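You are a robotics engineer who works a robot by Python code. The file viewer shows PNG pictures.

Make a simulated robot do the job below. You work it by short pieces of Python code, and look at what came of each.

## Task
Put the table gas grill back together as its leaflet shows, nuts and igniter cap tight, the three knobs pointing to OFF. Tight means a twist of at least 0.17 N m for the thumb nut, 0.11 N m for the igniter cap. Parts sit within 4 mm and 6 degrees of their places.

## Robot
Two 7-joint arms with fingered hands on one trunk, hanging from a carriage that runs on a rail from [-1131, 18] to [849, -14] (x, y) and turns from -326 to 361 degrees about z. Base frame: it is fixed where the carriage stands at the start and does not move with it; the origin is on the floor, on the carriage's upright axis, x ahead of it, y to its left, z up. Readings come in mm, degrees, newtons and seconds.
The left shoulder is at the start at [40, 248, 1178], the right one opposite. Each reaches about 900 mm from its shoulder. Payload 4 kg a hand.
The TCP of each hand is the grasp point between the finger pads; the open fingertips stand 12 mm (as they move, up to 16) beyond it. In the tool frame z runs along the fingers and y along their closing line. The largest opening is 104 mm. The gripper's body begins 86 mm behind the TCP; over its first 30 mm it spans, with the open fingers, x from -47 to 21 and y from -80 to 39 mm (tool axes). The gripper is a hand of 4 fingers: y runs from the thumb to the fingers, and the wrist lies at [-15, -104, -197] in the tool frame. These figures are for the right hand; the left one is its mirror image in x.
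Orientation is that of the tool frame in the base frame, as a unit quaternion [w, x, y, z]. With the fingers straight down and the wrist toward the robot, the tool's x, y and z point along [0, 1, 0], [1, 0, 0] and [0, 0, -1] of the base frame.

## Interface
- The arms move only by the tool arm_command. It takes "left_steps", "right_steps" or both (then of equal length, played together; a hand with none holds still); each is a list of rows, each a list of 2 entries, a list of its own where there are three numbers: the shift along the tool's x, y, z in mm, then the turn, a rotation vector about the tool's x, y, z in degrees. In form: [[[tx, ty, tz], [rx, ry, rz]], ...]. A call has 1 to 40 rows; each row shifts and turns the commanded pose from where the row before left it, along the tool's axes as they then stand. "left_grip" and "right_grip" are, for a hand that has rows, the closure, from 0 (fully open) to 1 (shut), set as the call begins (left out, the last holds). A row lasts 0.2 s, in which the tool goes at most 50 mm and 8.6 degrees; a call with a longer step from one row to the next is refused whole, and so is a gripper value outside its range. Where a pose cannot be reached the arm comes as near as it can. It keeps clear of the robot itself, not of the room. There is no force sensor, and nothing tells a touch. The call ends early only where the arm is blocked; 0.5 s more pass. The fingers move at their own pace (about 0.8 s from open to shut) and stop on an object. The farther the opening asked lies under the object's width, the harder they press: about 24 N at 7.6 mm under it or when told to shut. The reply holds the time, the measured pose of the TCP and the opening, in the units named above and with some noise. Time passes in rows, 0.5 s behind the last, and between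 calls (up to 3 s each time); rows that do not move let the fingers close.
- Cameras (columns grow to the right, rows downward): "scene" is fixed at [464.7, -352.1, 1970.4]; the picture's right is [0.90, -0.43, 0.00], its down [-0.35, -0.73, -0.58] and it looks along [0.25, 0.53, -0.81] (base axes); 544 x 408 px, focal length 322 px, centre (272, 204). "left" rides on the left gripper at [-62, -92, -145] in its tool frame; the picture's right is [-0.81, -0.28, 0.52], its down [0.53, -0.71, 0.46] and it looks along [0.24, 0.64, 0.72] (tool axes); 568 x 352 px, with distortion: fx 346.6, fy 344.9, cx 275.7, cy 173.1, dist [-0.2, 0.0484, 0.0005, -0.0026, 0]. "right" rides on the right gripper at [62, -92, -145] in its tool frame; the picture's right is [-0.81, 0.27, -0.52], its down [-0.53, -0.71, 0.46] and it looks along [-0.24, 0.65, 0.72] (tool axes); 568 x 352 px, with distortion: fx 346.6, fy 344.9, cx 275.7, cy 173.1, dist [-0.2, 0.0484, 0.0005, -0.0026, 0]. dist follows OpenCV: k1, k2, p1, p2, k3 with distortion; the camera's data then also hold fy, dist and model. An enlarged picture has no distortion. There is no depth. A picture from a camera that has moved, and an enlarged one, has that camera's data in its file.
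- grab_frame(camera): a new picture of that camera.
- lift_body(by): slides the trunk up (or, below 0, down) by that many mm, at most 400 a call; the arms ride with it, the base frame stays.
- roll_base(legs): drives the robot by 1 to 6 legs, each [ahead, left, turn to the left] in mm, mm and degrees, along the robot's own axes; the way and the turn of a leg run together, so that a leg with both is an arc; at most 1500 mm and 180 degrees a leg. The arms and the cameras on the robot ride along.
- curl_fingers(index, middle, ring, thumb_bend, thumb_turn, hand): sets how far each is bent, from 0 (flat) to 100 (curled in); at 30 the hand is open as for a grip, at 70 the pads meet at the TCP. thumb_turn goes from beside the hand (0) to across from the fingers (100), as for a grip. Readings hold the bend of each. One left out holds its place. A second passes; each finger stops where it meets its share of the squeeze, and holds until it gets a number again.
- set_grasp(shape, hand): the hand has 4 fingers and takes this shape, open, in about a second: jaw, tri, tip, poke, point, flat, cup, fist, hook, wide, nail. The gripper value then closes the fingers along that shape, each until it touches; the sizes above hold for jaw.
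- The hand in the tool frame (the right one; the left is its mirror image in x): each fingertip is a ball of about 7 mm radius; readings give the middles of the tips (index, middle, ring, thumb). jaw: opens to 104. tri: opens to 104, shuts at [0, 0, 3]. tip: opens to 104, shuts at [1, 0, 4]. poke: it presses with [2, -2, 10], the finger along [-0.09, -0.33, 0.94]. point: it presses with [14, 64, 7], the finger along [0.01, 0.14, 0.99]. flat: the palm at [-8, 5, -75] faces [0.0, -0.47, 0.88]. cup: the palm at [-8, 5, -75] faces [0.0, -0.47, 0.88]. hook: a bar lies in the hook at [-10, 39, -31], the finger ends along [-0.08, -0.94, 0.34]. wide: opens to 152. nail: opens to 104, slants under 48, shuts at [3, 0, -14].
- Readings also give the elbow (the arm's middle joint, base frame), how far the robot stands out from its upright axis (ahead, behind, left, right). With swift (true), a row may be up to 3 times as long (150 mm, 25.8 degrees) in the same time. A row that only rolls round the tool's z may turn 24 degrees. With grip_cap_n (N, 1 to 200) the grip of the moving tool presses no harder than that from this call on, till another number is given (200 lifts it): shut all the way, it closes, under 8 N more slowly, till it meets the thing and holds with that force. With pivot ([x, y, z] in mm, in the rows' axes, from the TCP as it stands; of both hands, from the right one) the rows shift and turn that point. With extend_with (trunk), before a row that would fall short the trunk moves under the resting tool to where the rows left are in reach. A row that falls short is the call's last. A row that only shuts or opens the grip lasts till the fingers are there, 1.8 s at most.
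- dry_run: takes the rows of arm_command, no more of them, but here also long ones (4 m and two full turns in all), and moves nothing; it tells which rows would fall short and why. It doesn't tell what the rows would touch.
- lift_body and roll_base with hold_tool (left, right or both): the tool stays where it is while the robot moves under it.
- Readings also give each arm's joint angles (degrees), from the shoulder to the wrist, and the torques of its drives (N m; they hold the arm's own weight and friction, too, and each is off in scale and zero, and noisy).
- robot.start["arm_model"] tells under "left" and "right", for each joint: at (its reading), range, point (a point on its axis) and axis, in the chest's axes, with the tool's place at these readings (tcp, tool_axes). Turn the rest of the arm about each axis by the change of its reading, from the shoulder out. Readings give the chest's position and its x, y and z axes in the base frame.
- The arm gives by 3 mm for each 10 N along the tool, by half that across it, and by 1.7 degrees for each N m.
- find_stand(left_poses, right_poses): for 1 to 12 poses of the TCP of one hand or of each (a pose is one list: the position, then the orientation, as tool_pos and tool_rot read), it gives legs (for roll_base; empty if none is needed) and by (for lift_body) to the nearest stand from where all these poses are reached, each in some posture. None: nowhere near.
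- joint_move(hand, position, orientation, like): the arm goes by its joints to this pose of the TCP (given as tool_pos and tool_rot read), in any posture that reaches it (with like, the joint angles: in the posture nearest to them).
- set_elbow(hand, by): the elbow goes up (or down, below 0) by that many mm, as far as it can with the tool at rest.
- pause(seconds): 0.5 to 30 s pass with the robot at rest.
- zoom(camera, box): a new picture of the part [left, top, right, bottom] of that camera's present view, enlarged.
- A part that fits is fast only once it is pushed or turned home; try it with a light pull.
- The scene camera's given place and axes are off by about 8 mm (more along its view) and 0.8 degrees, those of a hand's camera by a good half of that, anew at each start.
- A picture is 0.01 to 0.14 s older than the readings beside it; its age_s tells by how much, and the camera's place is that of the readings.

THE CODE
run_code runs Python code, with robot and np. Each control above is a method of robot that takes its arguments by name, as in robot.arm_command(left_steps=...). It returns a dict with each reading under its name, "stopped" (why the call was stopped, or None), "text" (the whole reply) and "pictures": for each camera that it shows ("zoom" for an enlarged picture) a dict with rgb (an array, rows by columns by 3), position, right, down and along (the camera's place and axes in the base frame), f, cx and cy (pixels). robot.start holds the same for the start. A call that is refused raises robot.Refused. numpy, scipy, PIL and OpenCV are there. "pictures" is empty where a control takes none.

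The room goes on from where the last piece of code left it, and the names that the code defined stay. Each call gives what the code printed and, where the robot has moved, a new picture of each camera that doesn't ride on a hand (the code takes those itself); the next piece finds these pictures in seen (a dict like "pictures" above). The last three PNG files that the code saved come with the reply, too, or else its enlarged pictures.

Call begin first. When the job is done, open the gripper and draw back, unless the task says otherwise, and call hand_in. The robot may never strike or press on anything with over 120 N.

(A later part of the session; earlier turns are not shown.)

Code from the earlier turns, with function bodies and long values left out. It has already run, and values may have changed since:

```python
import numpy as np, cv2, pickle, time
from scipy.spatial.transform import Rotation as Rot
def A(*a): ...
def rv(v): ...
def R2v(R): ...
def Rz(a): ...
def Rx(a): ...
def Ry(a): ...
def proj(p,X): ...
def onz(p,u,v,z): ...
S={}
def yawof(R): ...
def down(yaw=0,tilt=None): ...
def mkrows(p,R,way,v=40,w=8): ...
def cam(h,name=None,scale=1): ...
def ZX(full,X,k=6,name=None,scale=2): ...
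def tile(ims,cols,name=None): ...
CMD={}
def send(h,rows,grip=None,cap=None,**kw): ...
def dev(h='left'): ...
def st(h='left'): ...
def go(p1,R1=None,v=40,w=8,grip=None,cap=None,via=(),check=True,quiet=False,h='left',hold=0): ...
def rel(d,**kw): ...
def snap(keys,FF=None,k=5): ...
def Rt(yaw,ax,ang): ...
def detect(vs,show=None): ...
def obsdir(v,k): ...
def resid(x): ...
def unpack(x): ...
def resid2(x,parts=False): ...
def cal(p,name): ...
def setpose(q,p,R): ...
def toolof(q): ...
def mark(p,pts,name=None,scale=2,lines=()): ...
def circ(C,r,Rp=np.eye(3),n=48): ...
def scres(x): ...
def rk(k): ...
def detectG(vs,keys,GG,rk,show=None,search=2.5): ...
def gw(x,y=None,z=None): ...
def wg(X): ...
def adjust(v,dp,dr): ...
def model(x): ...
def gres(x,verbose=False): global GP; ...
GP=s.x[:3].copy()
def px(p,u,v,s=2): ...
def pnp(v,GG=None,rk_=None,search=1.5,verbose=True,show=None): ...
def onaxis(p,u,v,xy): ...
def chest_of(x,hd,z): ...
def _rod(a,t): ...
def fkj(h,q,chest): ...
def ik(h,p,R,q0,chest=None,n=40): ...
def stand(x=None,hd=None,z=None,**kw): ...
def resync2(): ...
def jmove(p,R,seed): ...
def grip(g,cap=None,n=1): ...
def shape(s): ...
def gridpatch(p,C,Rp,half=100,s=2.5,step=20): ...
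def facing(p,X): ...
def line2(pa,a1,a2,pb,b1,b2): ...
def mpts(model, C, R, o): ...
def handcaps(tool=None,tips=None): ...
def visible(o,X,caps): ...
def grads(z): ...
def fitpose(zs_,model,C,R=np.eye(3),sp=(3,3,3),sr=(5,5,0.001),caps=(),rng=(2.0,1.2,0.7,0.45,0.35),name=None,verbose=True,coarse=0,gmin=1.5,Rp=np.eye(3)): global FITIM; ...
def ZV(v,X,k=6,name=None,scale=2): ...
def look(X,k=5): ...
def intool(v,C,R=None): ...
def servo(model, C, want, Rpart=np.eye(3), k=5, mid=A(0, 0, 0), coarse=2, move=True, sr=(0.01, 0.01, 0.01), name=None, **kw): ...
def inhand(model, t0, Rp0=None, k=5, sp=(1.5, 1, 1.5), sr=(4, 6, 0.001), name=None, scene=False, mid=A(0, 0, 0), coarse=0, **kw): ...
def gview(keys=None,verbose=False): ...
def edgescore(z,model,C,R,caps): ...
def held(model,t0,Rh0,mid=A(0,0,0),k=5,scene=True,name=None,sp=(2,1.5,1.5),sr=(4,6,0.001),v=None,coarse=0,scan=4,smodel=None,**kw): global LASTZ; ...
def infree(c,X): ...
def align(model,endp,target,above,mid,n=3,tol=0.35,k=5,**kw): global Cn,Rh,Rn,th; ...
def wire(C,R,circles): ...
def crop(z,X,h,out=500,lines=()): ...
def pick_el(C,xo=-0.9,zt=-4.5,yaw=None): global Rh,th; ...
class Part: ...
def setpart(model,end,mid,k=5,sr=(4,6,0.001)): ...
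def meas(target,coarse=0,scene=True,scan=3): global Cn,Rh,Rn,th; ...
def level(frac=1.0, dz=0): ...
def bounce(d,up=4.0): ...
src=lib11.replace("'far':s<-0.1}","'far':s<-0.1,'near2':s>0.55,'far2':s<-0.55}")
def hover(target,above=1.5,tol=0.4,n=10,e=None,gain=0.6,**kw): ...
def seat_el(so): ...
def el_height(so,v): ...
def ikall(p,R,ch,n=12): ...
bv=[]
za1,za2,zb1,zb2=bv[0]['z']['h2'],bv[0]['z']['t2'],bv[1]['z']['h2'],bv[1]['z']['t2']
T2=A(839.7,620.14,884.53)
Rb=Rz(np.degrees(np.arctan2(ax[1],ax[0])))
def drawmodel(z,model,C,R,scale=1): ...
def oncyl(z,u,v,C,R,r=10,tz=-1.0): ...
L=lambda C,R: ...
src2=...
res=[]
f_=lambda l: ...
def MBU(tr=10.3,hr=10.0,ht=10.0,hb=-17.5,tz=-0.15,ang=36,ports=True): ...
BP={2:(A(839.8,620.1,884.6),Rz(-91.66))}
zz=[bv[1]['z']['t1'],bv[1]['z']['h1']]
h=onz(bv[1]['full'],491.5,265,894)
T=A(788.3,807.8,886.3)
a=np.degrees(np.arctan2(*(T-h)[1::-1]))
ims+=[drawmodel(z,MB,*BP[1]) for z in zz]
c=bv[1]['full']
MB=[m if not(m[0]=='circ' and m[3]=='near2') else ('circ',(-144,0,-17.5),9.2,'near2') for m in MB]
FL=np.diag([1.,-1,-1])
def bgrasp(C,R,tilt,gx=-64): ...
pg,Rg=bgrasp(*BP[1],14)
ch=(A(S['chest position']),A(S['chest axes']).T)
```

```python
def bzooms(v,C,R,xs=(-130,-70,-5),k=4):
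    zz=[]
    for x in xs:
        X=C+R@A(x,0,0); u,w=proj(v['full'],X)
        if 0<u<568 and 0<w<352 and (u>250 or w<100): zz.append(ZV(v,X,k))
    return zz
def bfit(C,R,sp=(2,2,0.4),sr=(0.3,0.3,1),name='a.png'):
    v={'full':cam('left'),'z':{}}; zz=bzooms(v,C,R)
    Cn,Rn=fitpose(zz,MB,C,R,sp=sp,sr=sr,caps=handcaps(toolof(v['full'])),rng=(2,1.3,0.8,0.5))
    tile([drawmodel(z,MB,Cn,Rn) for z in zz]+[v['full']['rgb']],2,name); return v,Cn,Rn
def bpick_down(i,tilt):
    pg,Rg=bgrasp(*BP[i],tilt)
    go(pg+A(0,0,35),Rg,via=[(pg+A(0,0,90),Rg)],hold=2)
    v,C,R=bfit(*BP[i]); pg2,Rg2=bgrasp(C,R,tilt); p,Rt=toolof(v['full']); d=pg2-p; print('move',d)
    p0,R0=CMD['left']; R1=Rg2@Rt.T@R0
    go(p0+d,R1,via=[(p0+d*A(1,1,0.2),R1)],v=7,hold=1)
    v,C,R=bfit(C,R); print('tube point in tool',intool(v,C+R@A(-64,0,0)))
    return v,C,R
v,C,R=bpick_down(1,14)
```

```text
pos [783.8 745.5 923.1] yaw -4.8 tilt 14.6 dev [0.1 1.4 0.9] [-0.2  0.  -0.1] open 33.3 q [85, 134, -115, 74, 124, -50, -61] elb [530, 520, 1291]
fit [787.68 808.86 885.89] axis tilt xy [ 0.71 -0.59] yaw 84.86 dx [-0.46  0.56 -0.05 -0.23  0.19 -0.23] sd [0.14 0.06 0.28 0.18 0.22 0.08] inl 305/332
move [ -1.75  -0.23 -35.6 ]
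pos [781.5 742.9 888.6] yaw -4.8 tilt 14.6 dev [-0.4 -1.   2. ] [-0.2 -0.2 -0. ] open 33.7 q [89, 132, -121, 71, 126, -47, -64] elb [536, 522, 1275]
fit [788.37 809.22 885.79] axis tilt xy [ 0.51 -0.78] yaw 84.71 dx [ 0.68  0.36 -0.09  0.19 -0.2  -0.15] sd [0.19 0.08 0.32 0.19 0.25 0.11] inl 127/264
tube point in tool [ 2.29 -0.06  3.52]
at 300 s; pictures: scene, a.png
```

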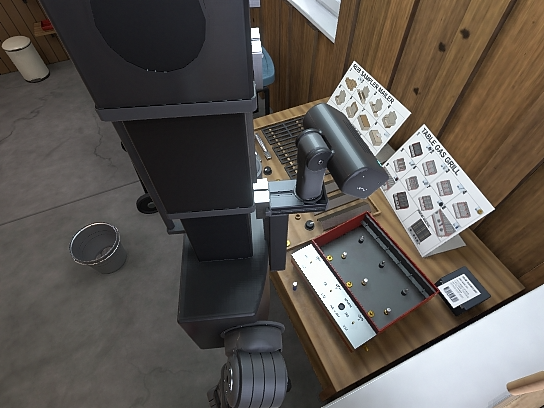

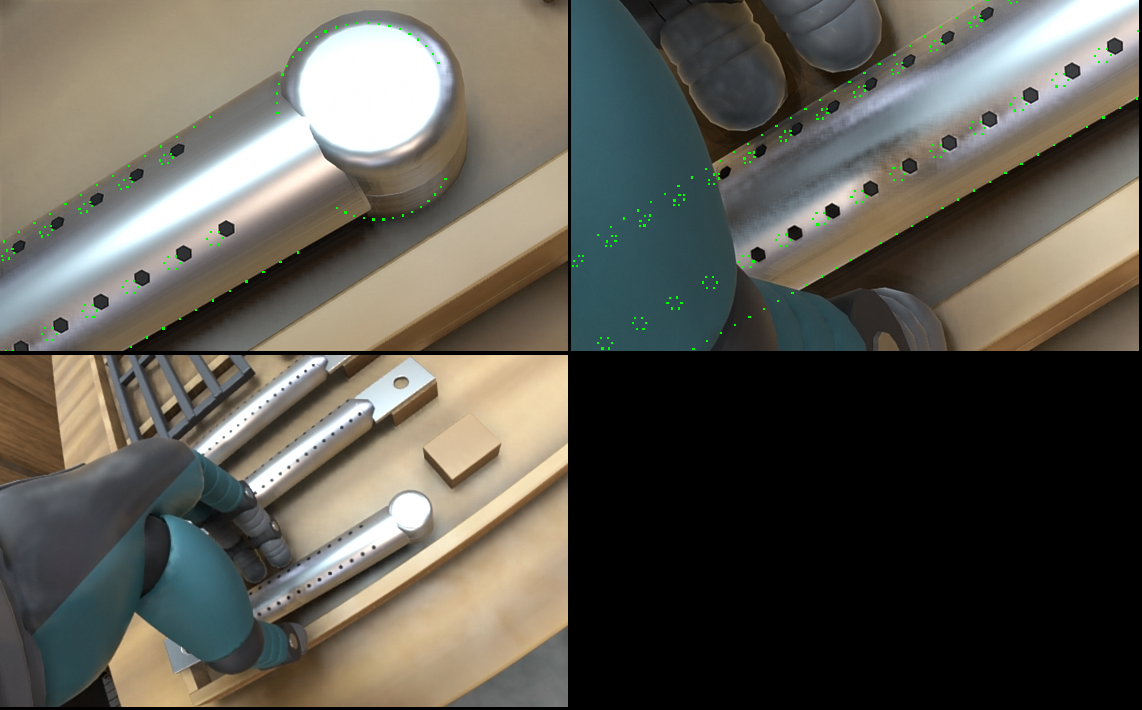

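```python
def bheld(t0,Rh0,coarse=3,v=None,scene=False,name='a.png',sp=(2,1,1),sr=(3,2,1.5),xs=(-132,-85,-5)):
    v=v or {'full':cam('left'),'z':{}}; p,R=toolof(v['full']); C=p+R@t0; Rp=R@Rh0; caps=handcaps((p,R))
    zz=bzooms(v,C,Rp,xs=xs)
    Cn,Rn=fitpose(zz,MB,C,Rp,sp=sp,sr=sr,caps=caps,Rp=R,coarse=coarse,rng=(1.5,1,0.7,0.5,0.4),verbose=False)
    if scene:
        cs=cam('scene'); zz.append(ZX(cs,Cn+Rn@A(-70,0,0),6))
        Cn,Rn=fitpose(zz,MB,Cn,Rn,sp=sp,sr=sr,caps=caps,Rp=R,rng=(1.5,1,0.7,0.5,0.4),verbose=False)
    t,Rt=R.T@(Cn-p),R.T@Rn
    eu=Rot.from_matrix(Rn).as_euler('ZYX',degrees=True)
    print(' burner yaw,pitch,roll',eu,'| grip pt in tool',t+Rt@A(-64,0,0),'rel',Rot.from_matrix(FL@Rt).as_euler('ZYX',degrees=True),'t',S['time'])
    tile([drawmodel(z,MB,Cn,Rn) for z in zz]+[v['full']['rgb']],2,name)
    return Cn,Rn,t,Rt
th,Rh=intool(v,C,R); th[0]-=2
rel((0,0,-1.2),check=False,quiet=True)
grip(0.76); grip(1.0,cap=6,n=2); grip(1.0,cap=16,n=2)
Cn,Rn,th,Rh=bheld(th,Rh,name='b.png')
rel((0,0,25),v=5,check=False,quiet=True); rel((0,0,60),v=15,hold=2)
Cn,Rn,th,Rh=bheld(th,Rh)
```

```text
open 28.2 tips [[-8.8, 18.7, 2.9], [9.8, 18.7, 2.3], [24.8, -5.8, -60.6], [-0.8, -24.8, 3.2]] bend [61.0, 61.0, 99.0, 58.0, 100.0]
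open 19.6 tips [[-7.6, 14.8, 3.4], [8.1, 14.0, 3.3], [24.7, -3.8, -65.1], [-1.1, -21.2, 2.5]] bend [66.0, 66.0, 100.0, 61.0, 100.0]
open 15.5 tips [[-8.1, 10.7, 3.7], [9.3, 10.8, 2.0], [24.7, -3.8, -65.1], [-1.0, -17.4, 3.5]] bend [68.0, 68.0, 100.0, 63.0, 100.0]
 burner yaw,pitch,roll [84.99 -1.27 -1.11] | grip pt in tool [-1.2  -1.36  5.62] rel [  0.09  -0.77 -16.45] t 307.0
pos [781.6 744.8 970.8] yaw -4.7 tilt 14.6 dev [-0.3  0.9  0.4] [-0.2 -0.2  0.1] open 13.4 q [79, 137, -108, 77, 125, -53, -59] elb [516, 513, 1320]
 burner yaw,pitch,roll [86.12 -1.87  1.53] | grip pt in tool [-1.03 -1.59  6.55] rel [  1.33  -1.01 -13.06] t 309.6
at 310 s; pictures: scene, b.png, a.png
```

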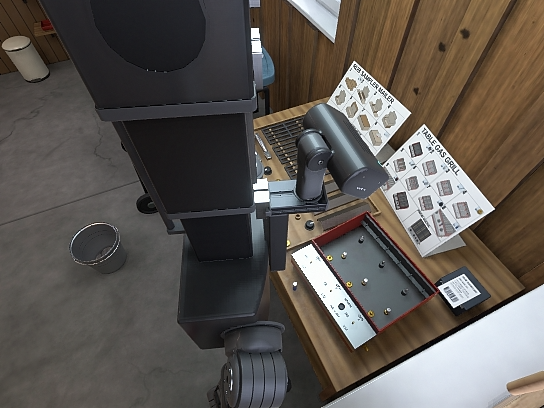

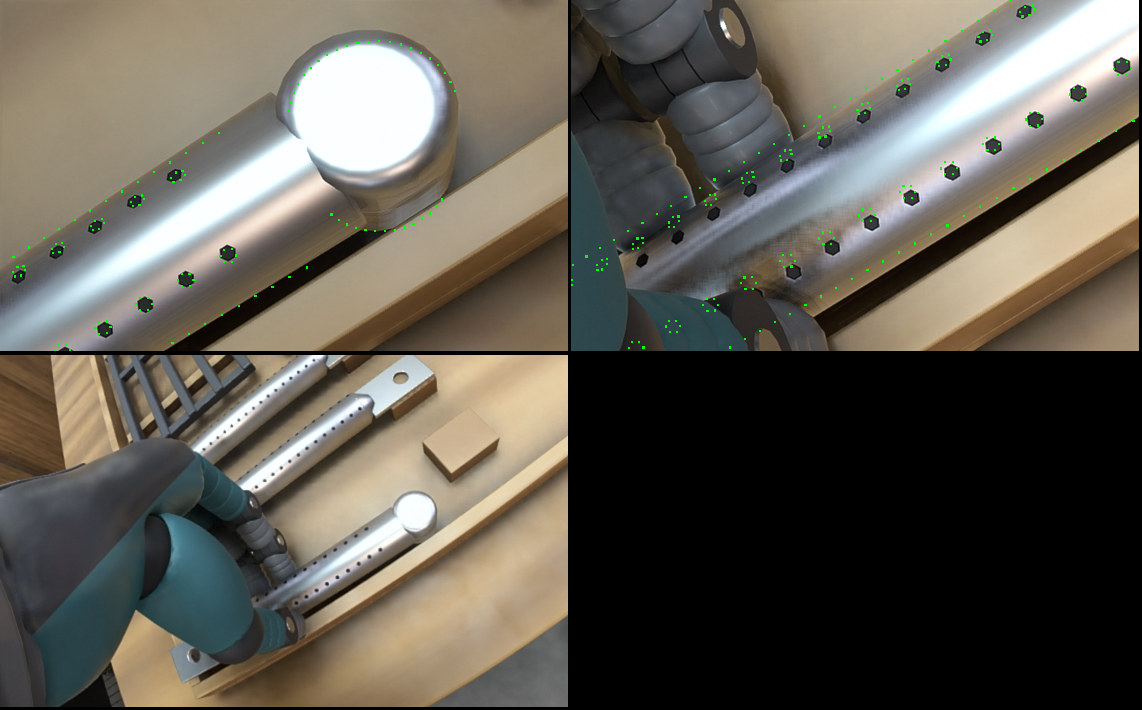

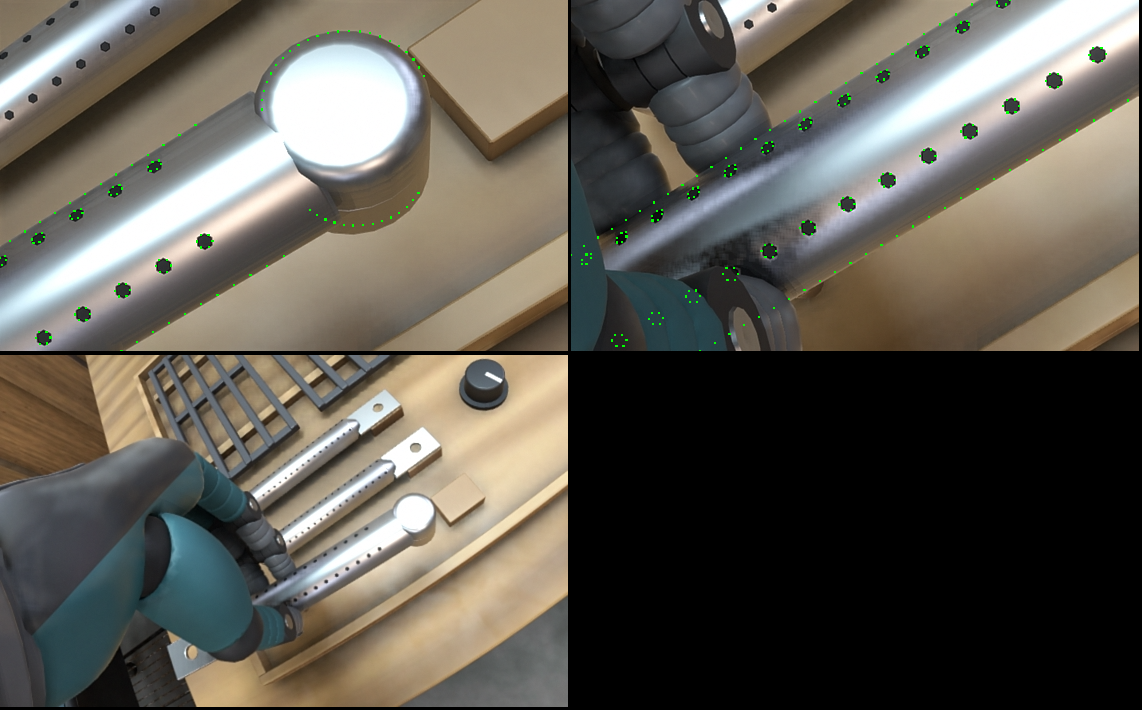

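```python
def bzooms(v,C,R,xs=(-130,-70,-5),k=4):
    zz=[]
    for x in xs:
        X=C+R@A(x,0,0); u,w=proj(v['full'],X)
        if 0<u<568 and 0<w<352 and (u>250 or w<100 or w>280): zz.append(ZV(v,X,k))
    return zz
def bheld(t0,Rh0,coarse=0,v=None,scene=False,name='a.png',sp=(2,1.5,1.5),sr=(5,2,1.5),xs=(-132,-85,0),rolls=(0,)):
    global LASTZ
    v=v or {'full':cam('left'),'z':{}}; p,R=toolof(v['full']); C=p+R@t0; Rp=R@Rh0; caps=handcaps((p,R))
    caps=caps+[(p+R@A(0,-28,-92),p+R@A(15,20,-85),22)]
    zz=bzooms(v,C,Rp,xs=xs); best=None
    for ro in rolls:
        # keep the near port row where it is while rolling
        nn=A(0,np.sign((Rp.T@(v['full']['position']-C))[1])*6,8.3); R1=Rp@Rx(ro); C1=C+Rp@nn-R1@nn
        Cn,Rn=fitpose(zz,MB,C1,R1,sp=sp,sr=sr,caps=caps,Rp=R,coarse=coarse,rng=(1.5,1,0.7,0.5,0.4,0.3),verbose=False)
        s=sum(edgescore(z,MB,Cn,Rn,caps) for z in zz)
        if len(rolls)>1: print('   roll start',ro,round(s,2),Rot.from_matrix(Rn).as_euler('ZYX',degrees=True))
        if best is None or s>best[0]: best=(s,Cn,Rn)
    _,Cn,Rn=best
    if scene:
        cs=cam('scene'); zz.append(ZX(cs,Cn+Rn@A(-70,0,0),6))
        Cn,Rn=fitpose(zz,MB,Cn,Rn,sp=sp,sr=sr,caps=caps,Rp=R,rng=(1.5,1,0.7,0.5,0.4),verbose=False)
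    t,Rt=R.T@(Cn-p),R.T@Rn; LASTZ=(v,zz)
    eu=Rot.from_matrix(Rn).as_euler('ZYX',degrees=True)
    print(' burner yaw,pitch,roll',eu,'| grip pt in tool',t+Rt@A(-64,0,0),'rel',Rot.from_matrix(FL@Rt).as_euler('ZYX',degrees=True),'t',S['time'])
    tile([drawmodel(z,MB,Cn,Rn) for z in zz]+([v['full']['rgb']] if len(zz)%2 else []),2,name)
    return Cn,Rn,t,Rt
grip(1.0,cap=10,n=1)
Cn,Rn,th,Rh=bheld(th,Rh,rolls=(-8,-4,0,4,8),coarse=1.2)
```

```text
open 13.2 tips [[-9.8, 12.0, 4.7], [9.4, 11.6, 3.1], [24.7, -3.8, -65.1], [-0.3, -17.3, 2.9]] bend [66.0, 67.0, 100.0, 64.0, 100.0]
   roll start -8 5.15 [86.7  -2.53 -0.09]
   roll start -4 5.14 [86.7  -2.53 -0.04]
   roll start 0 5.15 [86.7  -2.53 -0.01]
   roll start 4 5.14 [86.7  -2.53  0.06]
   roll start 8 3.73 [86.34 -2.98  8.53]
 burner yaw,pitch,roll [86.7  -2.53 -0.09] | grip pt in tool [-1.33 -2.63  6.05] rel [  2.15  -1.52 -14.68] t 310.3
at 310 s; pictures: scene, a.png
```

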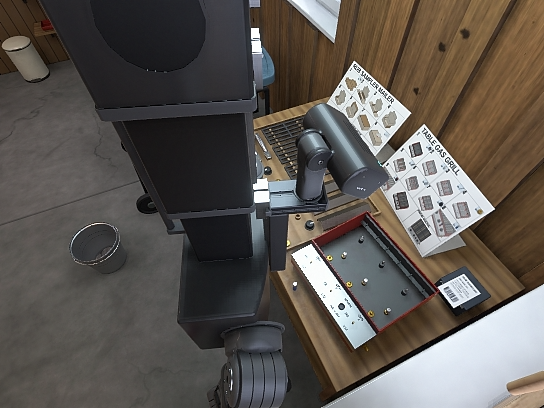

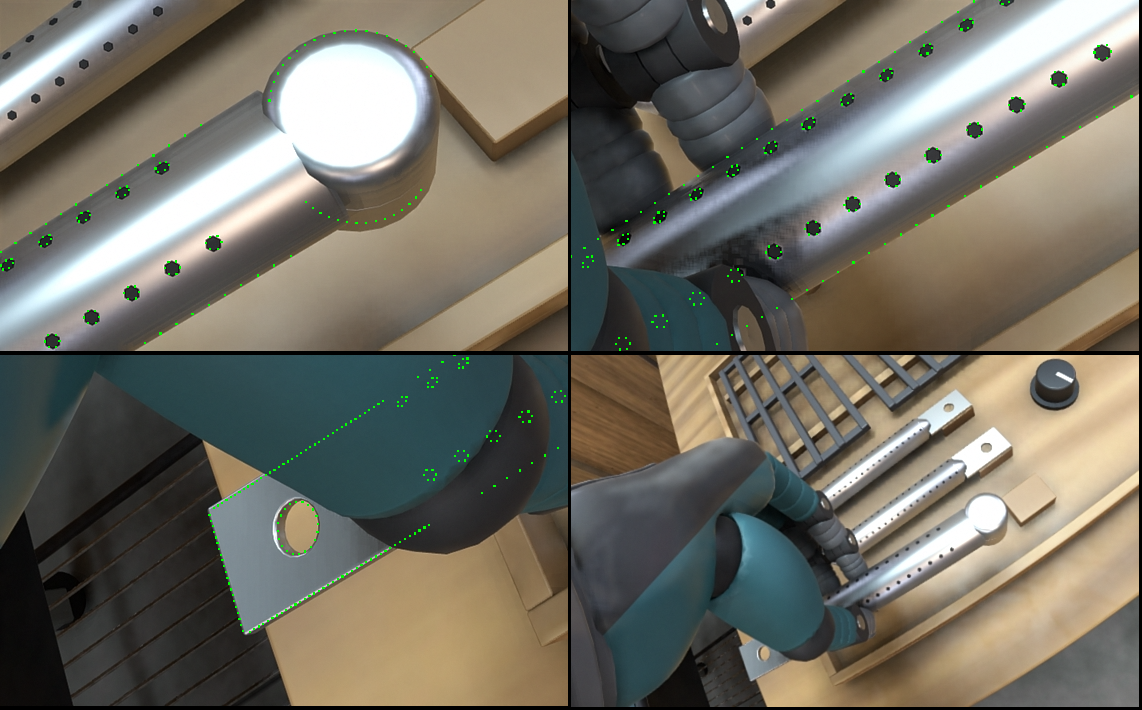

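```python
MB=[m if not(m[0]=='circ' and m[3]=='near2') else ('circ',(-144,0,-17.5),9.9,'near2') for m in MB]
def toolfor(Cd,Rd):
    Rt=Rd@Rh.T; return Cd-Rt@th,Rt
def btarget(i,up): return gw(144.1,(2-i)*116,916.8+up),Rz(GP[2])
go(A(850,600,1060),down(-40)@Rx(14),via=[(CMD['left'][0]+A(0,0,70),None)],quiet=True)
go(A(990,330,1080),down(-80)@Rx(14))
stand(390,-15)
p,R=toolfor(*btarget(1,45))
go(p,R,via=[(A(p[0],p[1],1070),R)],v=30,hold=3)
REFS=['st1','st2','st3','nz1','nz2','nz3','k1','k2','ign']
Cn,Rn,th,Rh=bheld(th,Rh,v=gview(verbose=True),scene=True,coarse=1.2)
print('tab',wg(Cn),'head',wg(Cn+Rn@A(-144,0,-17.5)))
```

```text
pos [ 990.   331.9 1079.1] yaw -80.1 tilt 14.0 dev [-0.   1.9 -0.9] [-0.1  0.  -0.1] open 12.2 q [64, 110, -69, 118, 115, -70, -55] elb [676, 533, 1330]
base [388.6, -6.8, -15.2] [391.6, -5.3, 1285.3]
pos [ 837.5  369.8 1079.9] yaw -75.2 tilt 14.0 dev [-0.1 -0.   0.3] [0.1 0.  0.1] open 12.1 q [65, 110, -69, 118, 115, -70, -55] elb [509, 546, 1333]
pos [951.5  41.2 967.1] yaw -87.4 tilt 14.8 dev [0.4 0.9 0.2] [ 0.2 -0.4  0.2] open 13.4 q [64, 48, -70, 95, 85, -72, -30] elb [764, 379, 1188]
pnp [-0.31  0.55 -0.2   0.02  0.   -0.07] {'st3': 0.06, 'nz1': 1.27, 'nz2': 0.23, 'k1': 0.11}
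 burner yaw,pitch,roll [2.86 0.57 5.32] | grip pt in tool [-1.86 -4.25  4.75] rel [ 0.34 -1.03 -9.46] t 320.8
tab [144.09 116.78 962.19] head [  0.03 122.44 946.19]
at 321 s; pictures: scene, a.png
```

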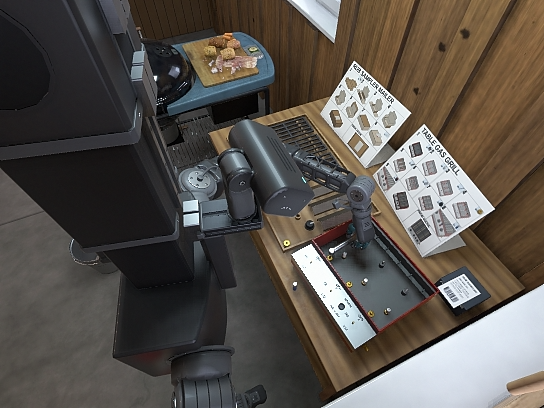

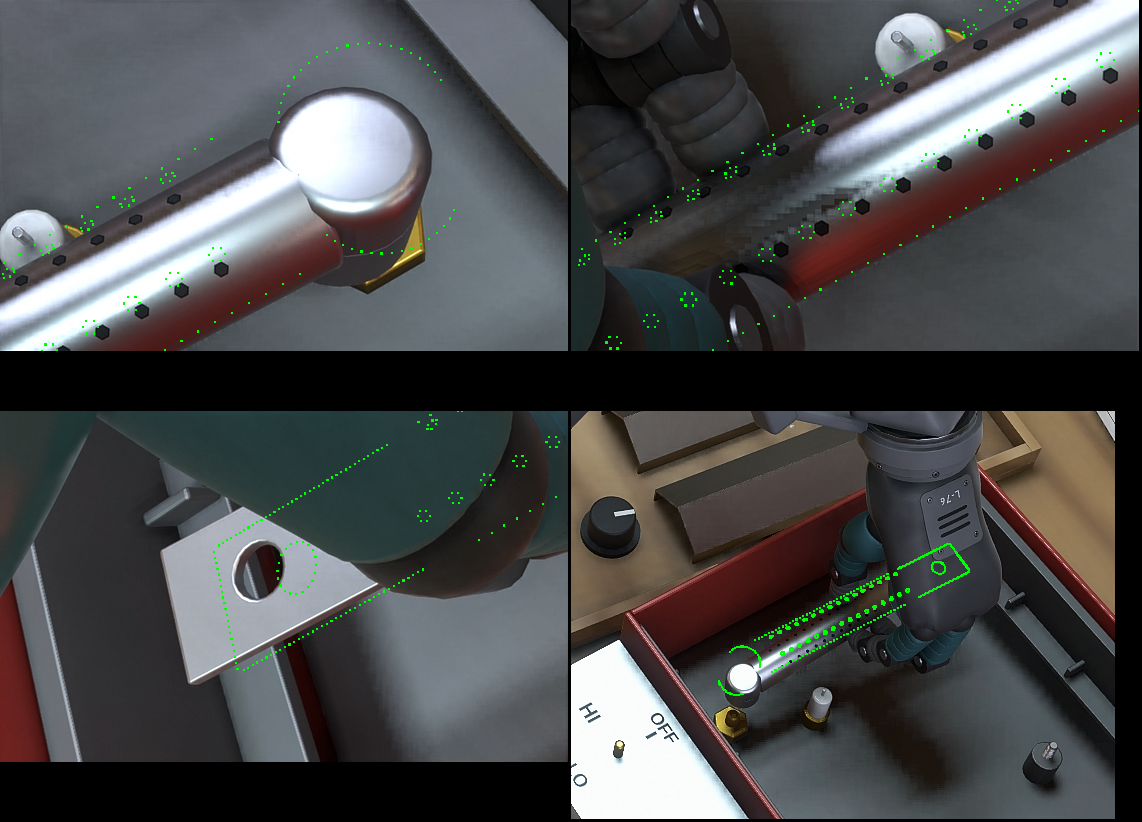

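```python
def bheld(t0,Rh0,coarse=0,v=None,scene=False,name='a.png',sp=(2,1.5,1.5),sr=(5,3,1.5),xs=(-132,-85,0),pit=(0,),rolls=(0,)):
    global LASTZ
    v=v or {'full':cam('left'),'z':{}}; p,R=toolof(v['full']); C=p+R@t0; Rp=R@Rh0; caps=handcaps((p,R))
    caps=caps+[(p+R@A(0,-28,-92),p+R@A(15,20,-85),22)]
    zz=bzooms(v,C,Rp,xs=xs); best=None
    if scene:
        zs_=ZX(cam('scene'),C+Rp@A(-70,0,0),6)
    capsS=caps+[(p+R@A(10,20,-85),p+R@A(10,-60,-140),36)]
    gp=A(-64,0,0); cands=[]
    for pi in pit:
      for ro in rolls:
        R1=R@Ry(pi)@R.T@Rp@Rx(ro); C1=C+Rp@gp-R1@gp
        Cn,Rn=fitpose(zz,[m for m in MB],C1,R1,sp=sp,sr=sr,caps=caps,Rp=R,coarse=coarse,rng=(2,1.3,0.8,0.5),verbose=False)
        s=sum(edgescore(z,MB,Cn,Rn,caps) for z in zz); cands.append(round(s,2))
        if best is None or s>best[0]: best=(s,Cn,Rn)
    if len(cands)>1: print('  scores',cands)
    _,Cn,Rn=best
    if scene: zz.append(zs_)
    Cn,Rn=fitpose(zz,MB,Cn,Rn,sp=sp,sr=sr,caps=capsS if scene else caps,Rp=R,rng=(1.2,0.8,0.5,0.4,0.35),verbose=False)
    t,Rt=R.T@(Cn-p),R.T@Rn; LASTZ=(v,zz)
    eu=Rot.from_matrix(Rn).as_euler('ZYX',degrees=True)
    print(' burner yaw,pitch,roll',eu,'| grip pt in tool',t+Rt@A(-64,0,0),'rel',Rot.from_matrix(FL@Rt).as_euler('ZYX',degrees=True),'score %.2f'%best[0],'t',S['time'])
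    tile([drawmodel(z,MB,Cn,Rn) for z in zz]+([v['full']['rgb']] if len(zz)%2 else []),2,name)
    return Cn,Rn,t,Rt
REFS=['st1','st2','st3','nz2','nz3','k1','k2','ign']
Rh=FL@Rot.from_euler('ZYX',[2.15,-1.5,-14.7],degrees=True).as_matrix(); th=A(-1.3,-2.6,6.05)-Rh@A(-64,0,0)
Cn,Rn,th,Rh=bheld(th,Rh,v=gview(verbose=True),scene=True,coarse=3,pit=(3,5,7,9,11,13,15))
print('tab',wg(Cn),'head',wg(Cn+Rn@A(-144,0,-17.5)))
```

```text
pnp [-0.4   0.39 -0.27  0.02  0.01 -0.04] {'st3': 0.03, 'nz2': 0.31, 'k1': 0.11}
  scores [np.float64(2.92), np.float64(4.6), np.float64(4.98), np.float64(4.98), np.float64(3.2), np.float64(3.42), np.float64(4.19)]
 burner yaw,pitch,roll [  3.67 -10.6    4.72] | grip pt in tool [-0.53 -2.62  7.45] rel [  3.99 -11.63 -10.39] score 4.98 t 320.8
tab [144.13 116.63 971.46] head [  5.83 120.   927.82]
at 321 s; pictures: a.png
```

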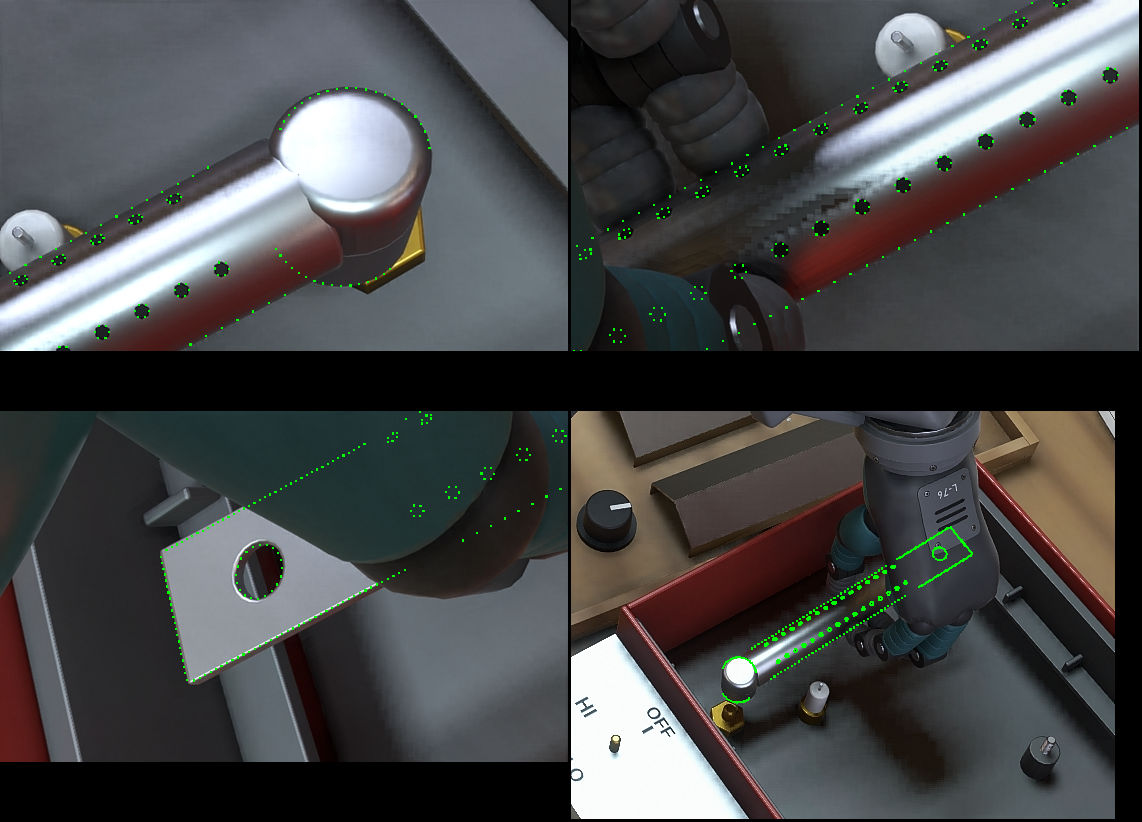

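```python
def bmeas(i,pit=(0,1.5),coarse=0):
    global Cn,Rn,th,Rh
    Cn,Rn,th,Rh=bheld(th,Rh,v=gview(),scene=True,pit=pit,coarse=coarse)
    y=(2-i)*116; a=wg(Cn)-A(144.1,y,916.8); b=wg(Cn+Rn@A(-144,0,-17.5))-A(0.1,y,899.3); print('   tab err',a,'head err',b); return a,b
def bcorr(i,up,lead=0.5,v=8,gain=1.0):
    Cd,Rd=btarget(i,up); Rd=Rd@Ry(lead); Cd=Cd+A(0,0,-lead*1.1)
    dR=rv(gain*R2v(Rd@Rn.T)); p,R=CMD['left']; v_,_=LASTZ; pt,Rt=toolof(v_['full'])
    m0=Cn+Rn@A(-72,0,-8); m1=Cd+Rd@A(-72,0,-8); d=m1-m0; d[:2]*=gain
    p1=p+(m0+d+dR@(pt-m0))-pt
    go(p1,dR@R,v=v,w=6,check=False,quiet=True,hold=1)
a,b=bmeas(1,pit=(0,2,4))
bcorr(1,21,v=12); a,b=bmeas(1)
bcorr(1,17); a,b=bmeas(1)
```

```text
scores [np.float64(5.23), np.float64(5.23), np.float64(5.21)]
 burner yaw,pitch,roll [  3.67 -10.61   4.7 ] | grip pt in tool [-0.53 -2.61  7.47] rel [  3.98 -11.63 -10.4 ] score 5.23 t 320.8
   tab err [ 0.04  0.63 54.65] head err [ 5.75  4.01 28.49]
  scores [np.float64(5.23), np.float64(5.23)]
 burner yaw,pitch,roll [ 3.94 -0.42 -0.08] | grip pt in tool [-0.25 -2.37  8.09] rel [  3.76 -12.83 -10.12] score 5.23 t 321.9
   tab err [-0.51 -1.13 20.42] head err [-0.37  0.17 19.36]
  scores [np.float64(1.83), np.float64(1.83)]
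 burner yaw,pitch,roll [ 4.2   0.71 -3.33] | grip pt in tool [-0.96 -1.39  5.71] rel [  3.59 -12.66 -13.78] score 1.83 t 322.8
   tab err [ 0.92 -1.31 18.57] head err [ 0.72 -1.65 20.39]
at 323 s; pictures: scene, a.png
```

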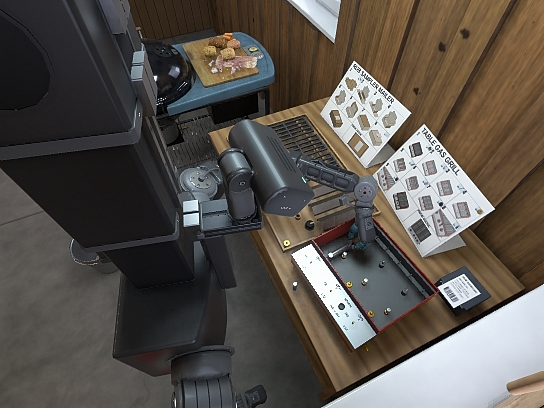

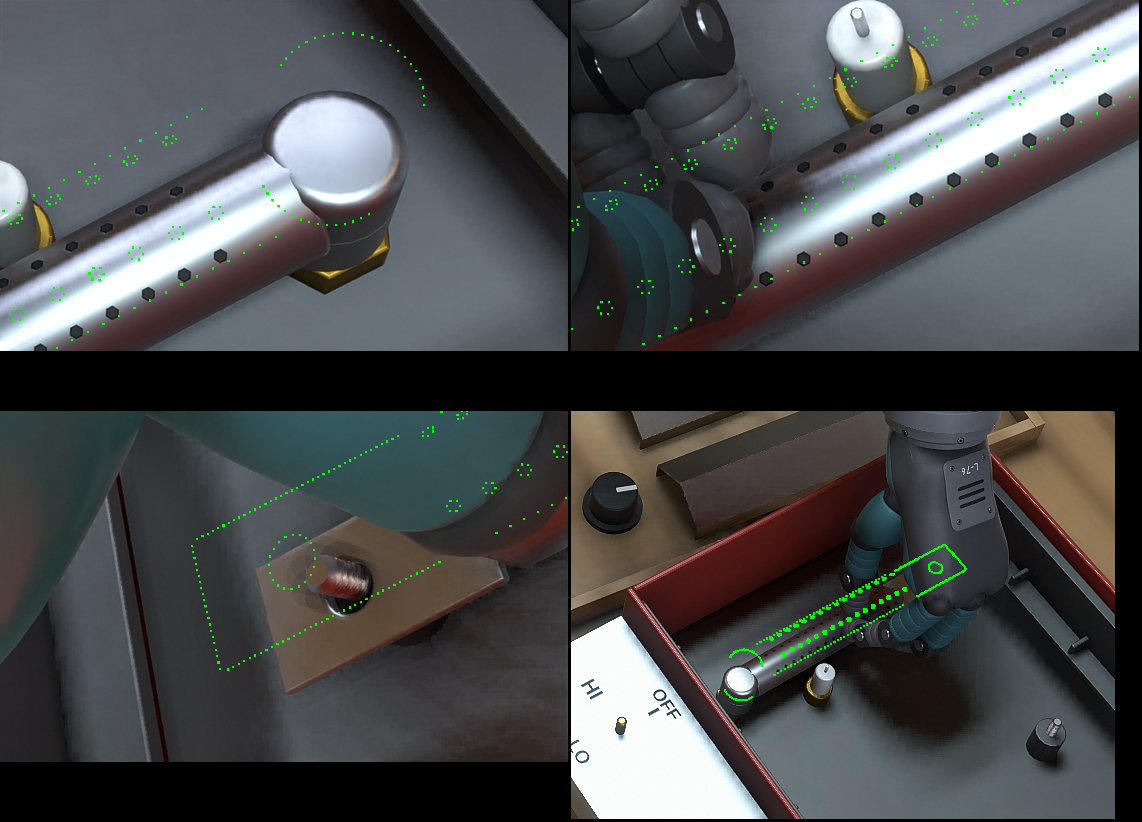

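```python
grip(0.7,n=2); rel((0,0,25),v=10,check=False,quiet=True)
go(gw(80,116,1000),down(-85),hold=3)
def bcheck(i,name='a.png',pit=(0,-1.5,1.5),up=(0,)):
    v=gview(verbose=True); C,R=btarget(i,0); caps=handcaps(toolof(v['full']))
    zz=[ZV(v,C+R@A(x,0,0),4) for x in(-125,-60,-5)]+[ZX(cam('scene'),C+R@A(-70,0,0),6)]
    p,Rt=toolof(v['full']); caps=caps+[(p+Rt@A(10,20,-85),p+Rt@A(10,-60,-140),36)]
    best=None
    for pi in pit:
      for u in up:
        R1=R@Ry(pi); Cn,Rn=fitpose(zz,MB,C+A(0,0,u),R1,sp=(1.5,1.5,2),sr=(3,2,1),caps=caps,rng=(2,1.3,0.8,0.5,0.35),verbose=False)
        s=sum(edgescore(z,MB,Cn,Rn,caps) for z in zz)
        if best is None or s>best[0]: best=(s,Cn,Rn)
    s,Cn,Rn=best; y=(2-i)*116
    print('score %.2f'%s,Rot.from_matrix(Rn).as_euler('ZYX',degrees=True),'tab err',wg(Cn)-A(144.1,y,916.8),'head err',wg(Cn+Rn@A(-144,0,-17.5))-A(0.1,y,899.3))
    tile([drawmodel(z,MB,Cn,Rn) for z in zz],2,name); return Cn,Rn
bcheck(1);
```

```text
open 32.3 tips [[-9.0, 22.3, 4.7], [8.9, 23.4, 4.4], [24.8, -6.7, -55.0], [-1.0, -24.1, 2.8]] bend [58.0, 58.0, 95.0, 58.0, 100.0]
pos [ 948.8   46.  1001.1] yaw -85.0 tilt 0.0 dev [-0.5  1.7  1.1] [-0. -0.  0.] open 32.3 q [58, 57, -63, 102, 93, -60, -34] elb [734, 423, 1191]
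pnp [-0.18  0.06 -0.2   0.    0.   -0.03] {'nz2': 0.1, 'nz3': 0.32, 'k1': 0.13, 'k2': 0.14}
score 10.52 [ 5.4  -0.17  0.63] tab err [0.08 1.44 0.81] head err [ 0.15 -0.7   0.37]
at 326 s; pictures: scene, a.png
```

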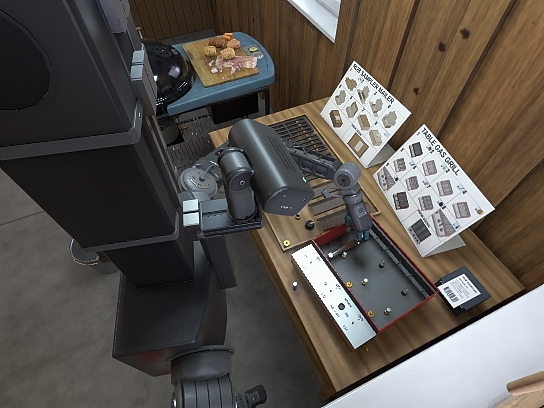

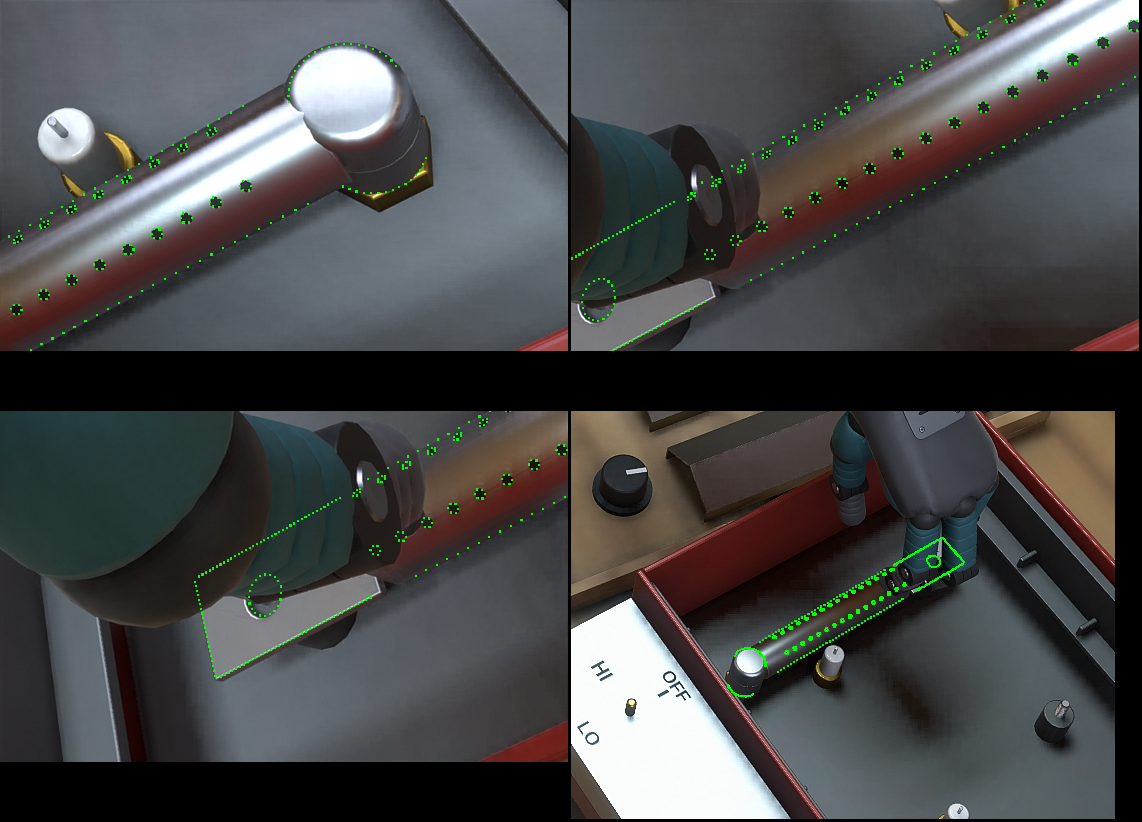

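```python
shape('tip'); grip(1.0,cap=10)
go(gw(3,116,960),down(-85),hold=1)
print(S['left_fingertips'])
go(gw(3,116,940),None,v=6,hold=1)
for i in range(4):
    rel((0,0,-2),v=2,check=False,hold=1)
    if dev()[0][2]>3.5: break
rel((0,0,30),v=10,check=False,quiet=True); go(gw(60,116,1010),down(-85),hold=3)
bcheck(1)
def simpath(q,way,ch,step=30):
    p,R=fkj('left',q,ch)[:2]; mm=99; worst=0
    for p1,R1 in way:
        dv=R2v(R.T@R1); n=int(max(np.linalg.norm(p1-p)/step,np.linalg.norm(dv)/8))+1
        for i in range(1,n+1):
            q2,e,m=ik('left',p+(p1-p)*i/n,R@rv(dv*i/n),q,ch,n=8); worst=max(worst,e); mm=min(mm,m); q=q2
        p,R=p1,R1
    return q,mm,worst
for stn in [(510,-20,1290),(540,-25,1350),(500,-10,1250)]:
    ch=chest_of(*stn); print(stn)
    pg,Rg=bgrasp(*BP[3],0,-73)
    for q,m in ikall(pg,Rg,ch,25)[:6]:
        q2,mm,w=simpath(q,[(pg+A(0,0,150),Rg),(A(950,300,1060),down(-130)),(gw(71,-116,1040),down(-85.5)),(gw(71,-116,917),down(-85.5))],ch)
        print('  ',q.round().astype(int),int(m),'->',q2.round().astype(int),int(mm),round(w,1))
```

```text
open 0.0 tips [[-2.2, 3.6, 4.6], [8.4, -3.4, -47.2], [24.8, -6.7, -55.0], [0.2, -7.9, 3.0]] bend [70.0, 93.0, 95.0, 70.0, 100.0]
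pos [871.4  38.2 958.9] yaw -85.0 tilt 0.1 dev [-1.1 -0.1 -1.1] [0.1 0.  0. ] open 0.0 q [50, 62, -66, 116, 84, -52, -25] elb [705, 449, 1185]
[[-3.7, -2.6, 1.8], [8.2, -3.0, -55.8], [25.5, -4.9, -62.8], [6.7, -0.2, 1.1]]
pos [873.3  37.8 940.2] yaw -85.0 tilt 0.1 dev [ 0.8 -0.5  0.2] [0.1 0.  0. ] open 0.0 q [49, 62, -67, 114, 83, -51, -26] elb [703, 448, 1178]
pos [873.6  39.6 938.3] yaw -85.1 tilt 0.0 dev [1.1 1.3 0.3] [ 0.   0.  -0.1] open 0.0 q [49, 62, -67, 114, 83, -51, -26] elb [703, 448, 1178]
pos [872.6  38.2 938.6] yaw -85.0 tilt 0.0 dev [ 0.1 -0.1  2.6] [-0. -0.  0.] open 0.0 q [49, 61, -67, 114, 83, -51, -26] elb [703, 448, 1178]
pos [872.7  38.2 938.6] yaw -85.0 tilt 0.2 dev [ 0.2 -0.1  4.6] [-0.1 -0.1  0. ] open 0.0 q [49, 62, -67, 114, 83, -50, -26] elb [703, 448, 1178]
pos [ 929.1   42.2 1010.5] yaw -85.1 tilt 0.0 dev [-0.2 -0.5  0.5] [ 0.   0.  -0.1] open 0.0 q [58, 59, -63, 107, 92, -60, -30] elb [724, 432, 1196]
pnp [ 0.48 -0.18 -0.06 -0.   -0.01  0.01] {'nz2': 0.24, 'nz3': 0.09, 'k1': 0.21, 'k2': 0.33, 'ign': 0.15}
score 11.18 [ 5.45 -0.38  0.63] tab err [0.29 1.47 1.23] head err [ 0.43 -0.79  0.27]
(510, -20, 1290)
   [ 66  38 112  57  66  83 -75] 32 -> [138 -23 147 136 136  54  29] 0 439.5
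   [ 22  94 -73  57 -71  85 -24] 29 -> [  24   12  -36  101 -140   78  157] 3 0.0
   [  62   37  108   57 -108  -85  104] 29 -> [151 -23 147 133 -86 -38 172] 0 497.4
   [ 38  94 -87  57 107 -86 157] 15 -> [-66 147 136 144 164 115 172] 0 952.1
   [ -45   74   27   57 -104  102  -23] 13 -> [-66 147  33 106   7  -5 106] 0 158.3
   [ -42   72   28   57   72 -104  156] 11 -> [-66 147 139 144 164 115 170] 0 966.7
(540, -25, 1350)
   [ 13  92 -86  55 -54  71 -30] 44 -> [  12   14  -33  104 -146   72  156] 7 0.0
   [ 45  40 116  55  84  84 -77] 31 -> [130 -23 147 138 149  55  18] 0 443.1
   [ 43  39 114  55 -93 -85 103] 29 -> [152 -23 147 139 -87 -28 172] 0 536.5
   [  8  92 -81  55 127 -70 150] 21 -> [-66 147 132 144 164 115 172] 0 968.4
   [ -47   62   33   55 -113   98  -26] 17 -> [  12   14  -33  104 -146   72  156] 0 49.6
   [152  87 131  55 -50  69 -31] 15 -> [130 -23 147 138 149  55  18] 0 443.1
(500, -10, 1250)
   [ 79  28 109  55  54  84 -69] 30 -> [154 -23 147 144 137  57  28] 0 543.6
   [  73   27  102   55 -116  -89  109] 26 -> [170 -23 147 144 -87 -33 172] 0 590.5
   [ 67  83 -95  55 -89 101 -21] 14 -> [ 113    1 -140   93  -29    9  143] 0 54.5
   [  57   82  -83   55   88 -102  159] 12 -> [ 116   -6 -146   85  164  -33  172] 0 512.3
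   [-63 113   0  55 -53  84 -27] 3 -> [-65 147  37 102 -29   1 143] 0 224.9
at 339 s; pictures: scene, a.png
```

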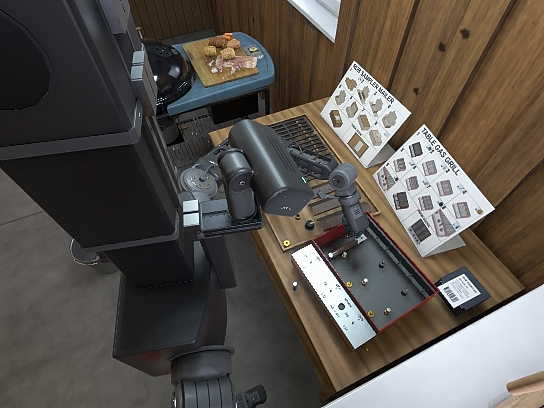

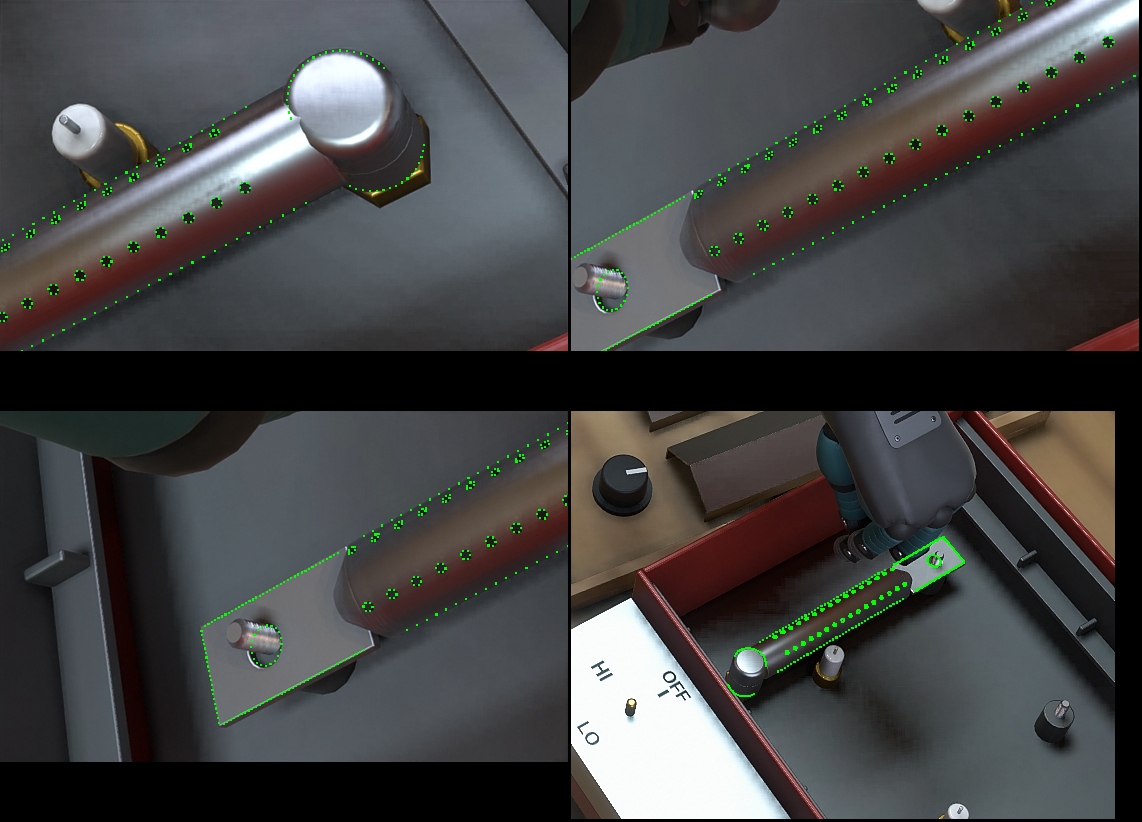

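```python
shape('tri'); grip(0.68)
go(A(800,330,1120),down(-90),via=[(A(930,50,1100),down(-85))])
stand(540,-25,1350)
pg,Rg=bgrasp(*BP[2],0,-73)
p,R=CMD['left']; print(p)
try:
    jmove(A(900,560,1130),down(-165),A(13,92,-86,60,-60,71,-10))
except robot.Refused as e: print(e)
```

```text
open 33.4 tips [[-8.6, 22.6, 4.1], [9.1, 24.0, 4.3], [25.1, -6.8, -56.4], [0.1, -25.0, 3.1]] bend [58.0, 57.0, 95.0, 57.0, 100.0]
pos [ 798.3  330.8 1120.2] yaw -89.9 tilt 0.3 dev [-1.7  0.8  0.2] [-0.1 -0.2  0.1] open 33.9 q [62, 117, -65, 122, 136, -71, -76] elb [477, 541, 1353]
base [543.9, -8.3, -24.7] [545.1, -8.6, 1351.1]
pos [1002.6  254.2 1184.8] yaw -99.4 tilt 0.2 dev [ 0.1 -1.4 -0.2] [-0.  -0.  -0.1] open 33.9 q [62, 116, -65, 122, 136, -71, -76] elb [720, 514, 1422]
[1002.52  255.65 1184.98]
ik [ 21. 131. -72.  98. -48.  87.  -2.] 0.0 16
pos [ 899.9  560.6 1128.8] yaw -165.0 tilt 0.0 dev [-0.1  0.6 -1.2] [ 0.  0. -0.] open 34.0 q [20, 131, -72, 98, -47, 87, -3] elb [742, 462, 1537]
at 353 s; pictures: scene
```

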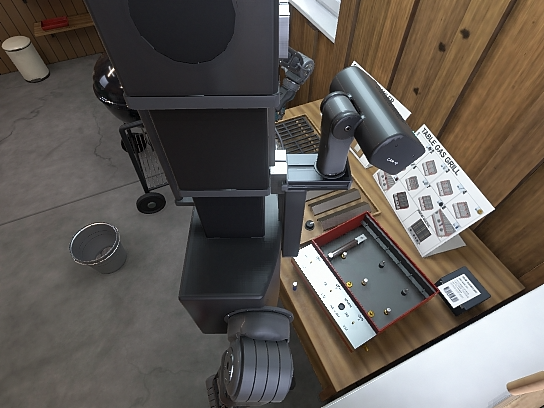

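```python
def dry(way,v=50,w=8.5,long=True):
    p,R=CMD['left']
    rows=mkrows(p,R,way,v=1000 if long else v,w=100 if long else w)
    t=robot.dry_run(left_steps=rows)['text']; print(len(rows),t[:600]); return t.startswith('every row')
for i,pl in((2,3),(3,2)):
    pg,Rg=bgrasp(*BP[i],0,-73); y=(2-pl)*116
    dry([(pg+A(0,0,60),Rg),(pg,Rg),(pg+A(0,0,150),Rg),(A(950,300,1040),down(-135)),(gw(71,y,1020),down(-90)),(gw(71,y,917),down(-85.5)),(gw(71,y,917),down(-85.5)@Ry(-10))])
```

```text
7 every row is in reach
left fingertips at the last pose, as now bent (base frame): [[951.0, -212.0, 915.0], [968.0, -211.0, 911.0], [992.0, -178.0, 968.0], [956.0, -163.0, 914.0]]
7 every row is in reach
left fingertips at the last pose, as now bent (base frame): [[942.0, -97.0, 915.0], [959.0, -95.0, 911.0], [983.0, -62.0, 968.0], [947.0, -47.0, 914.0]]
at 353 s; pictures: scene
```

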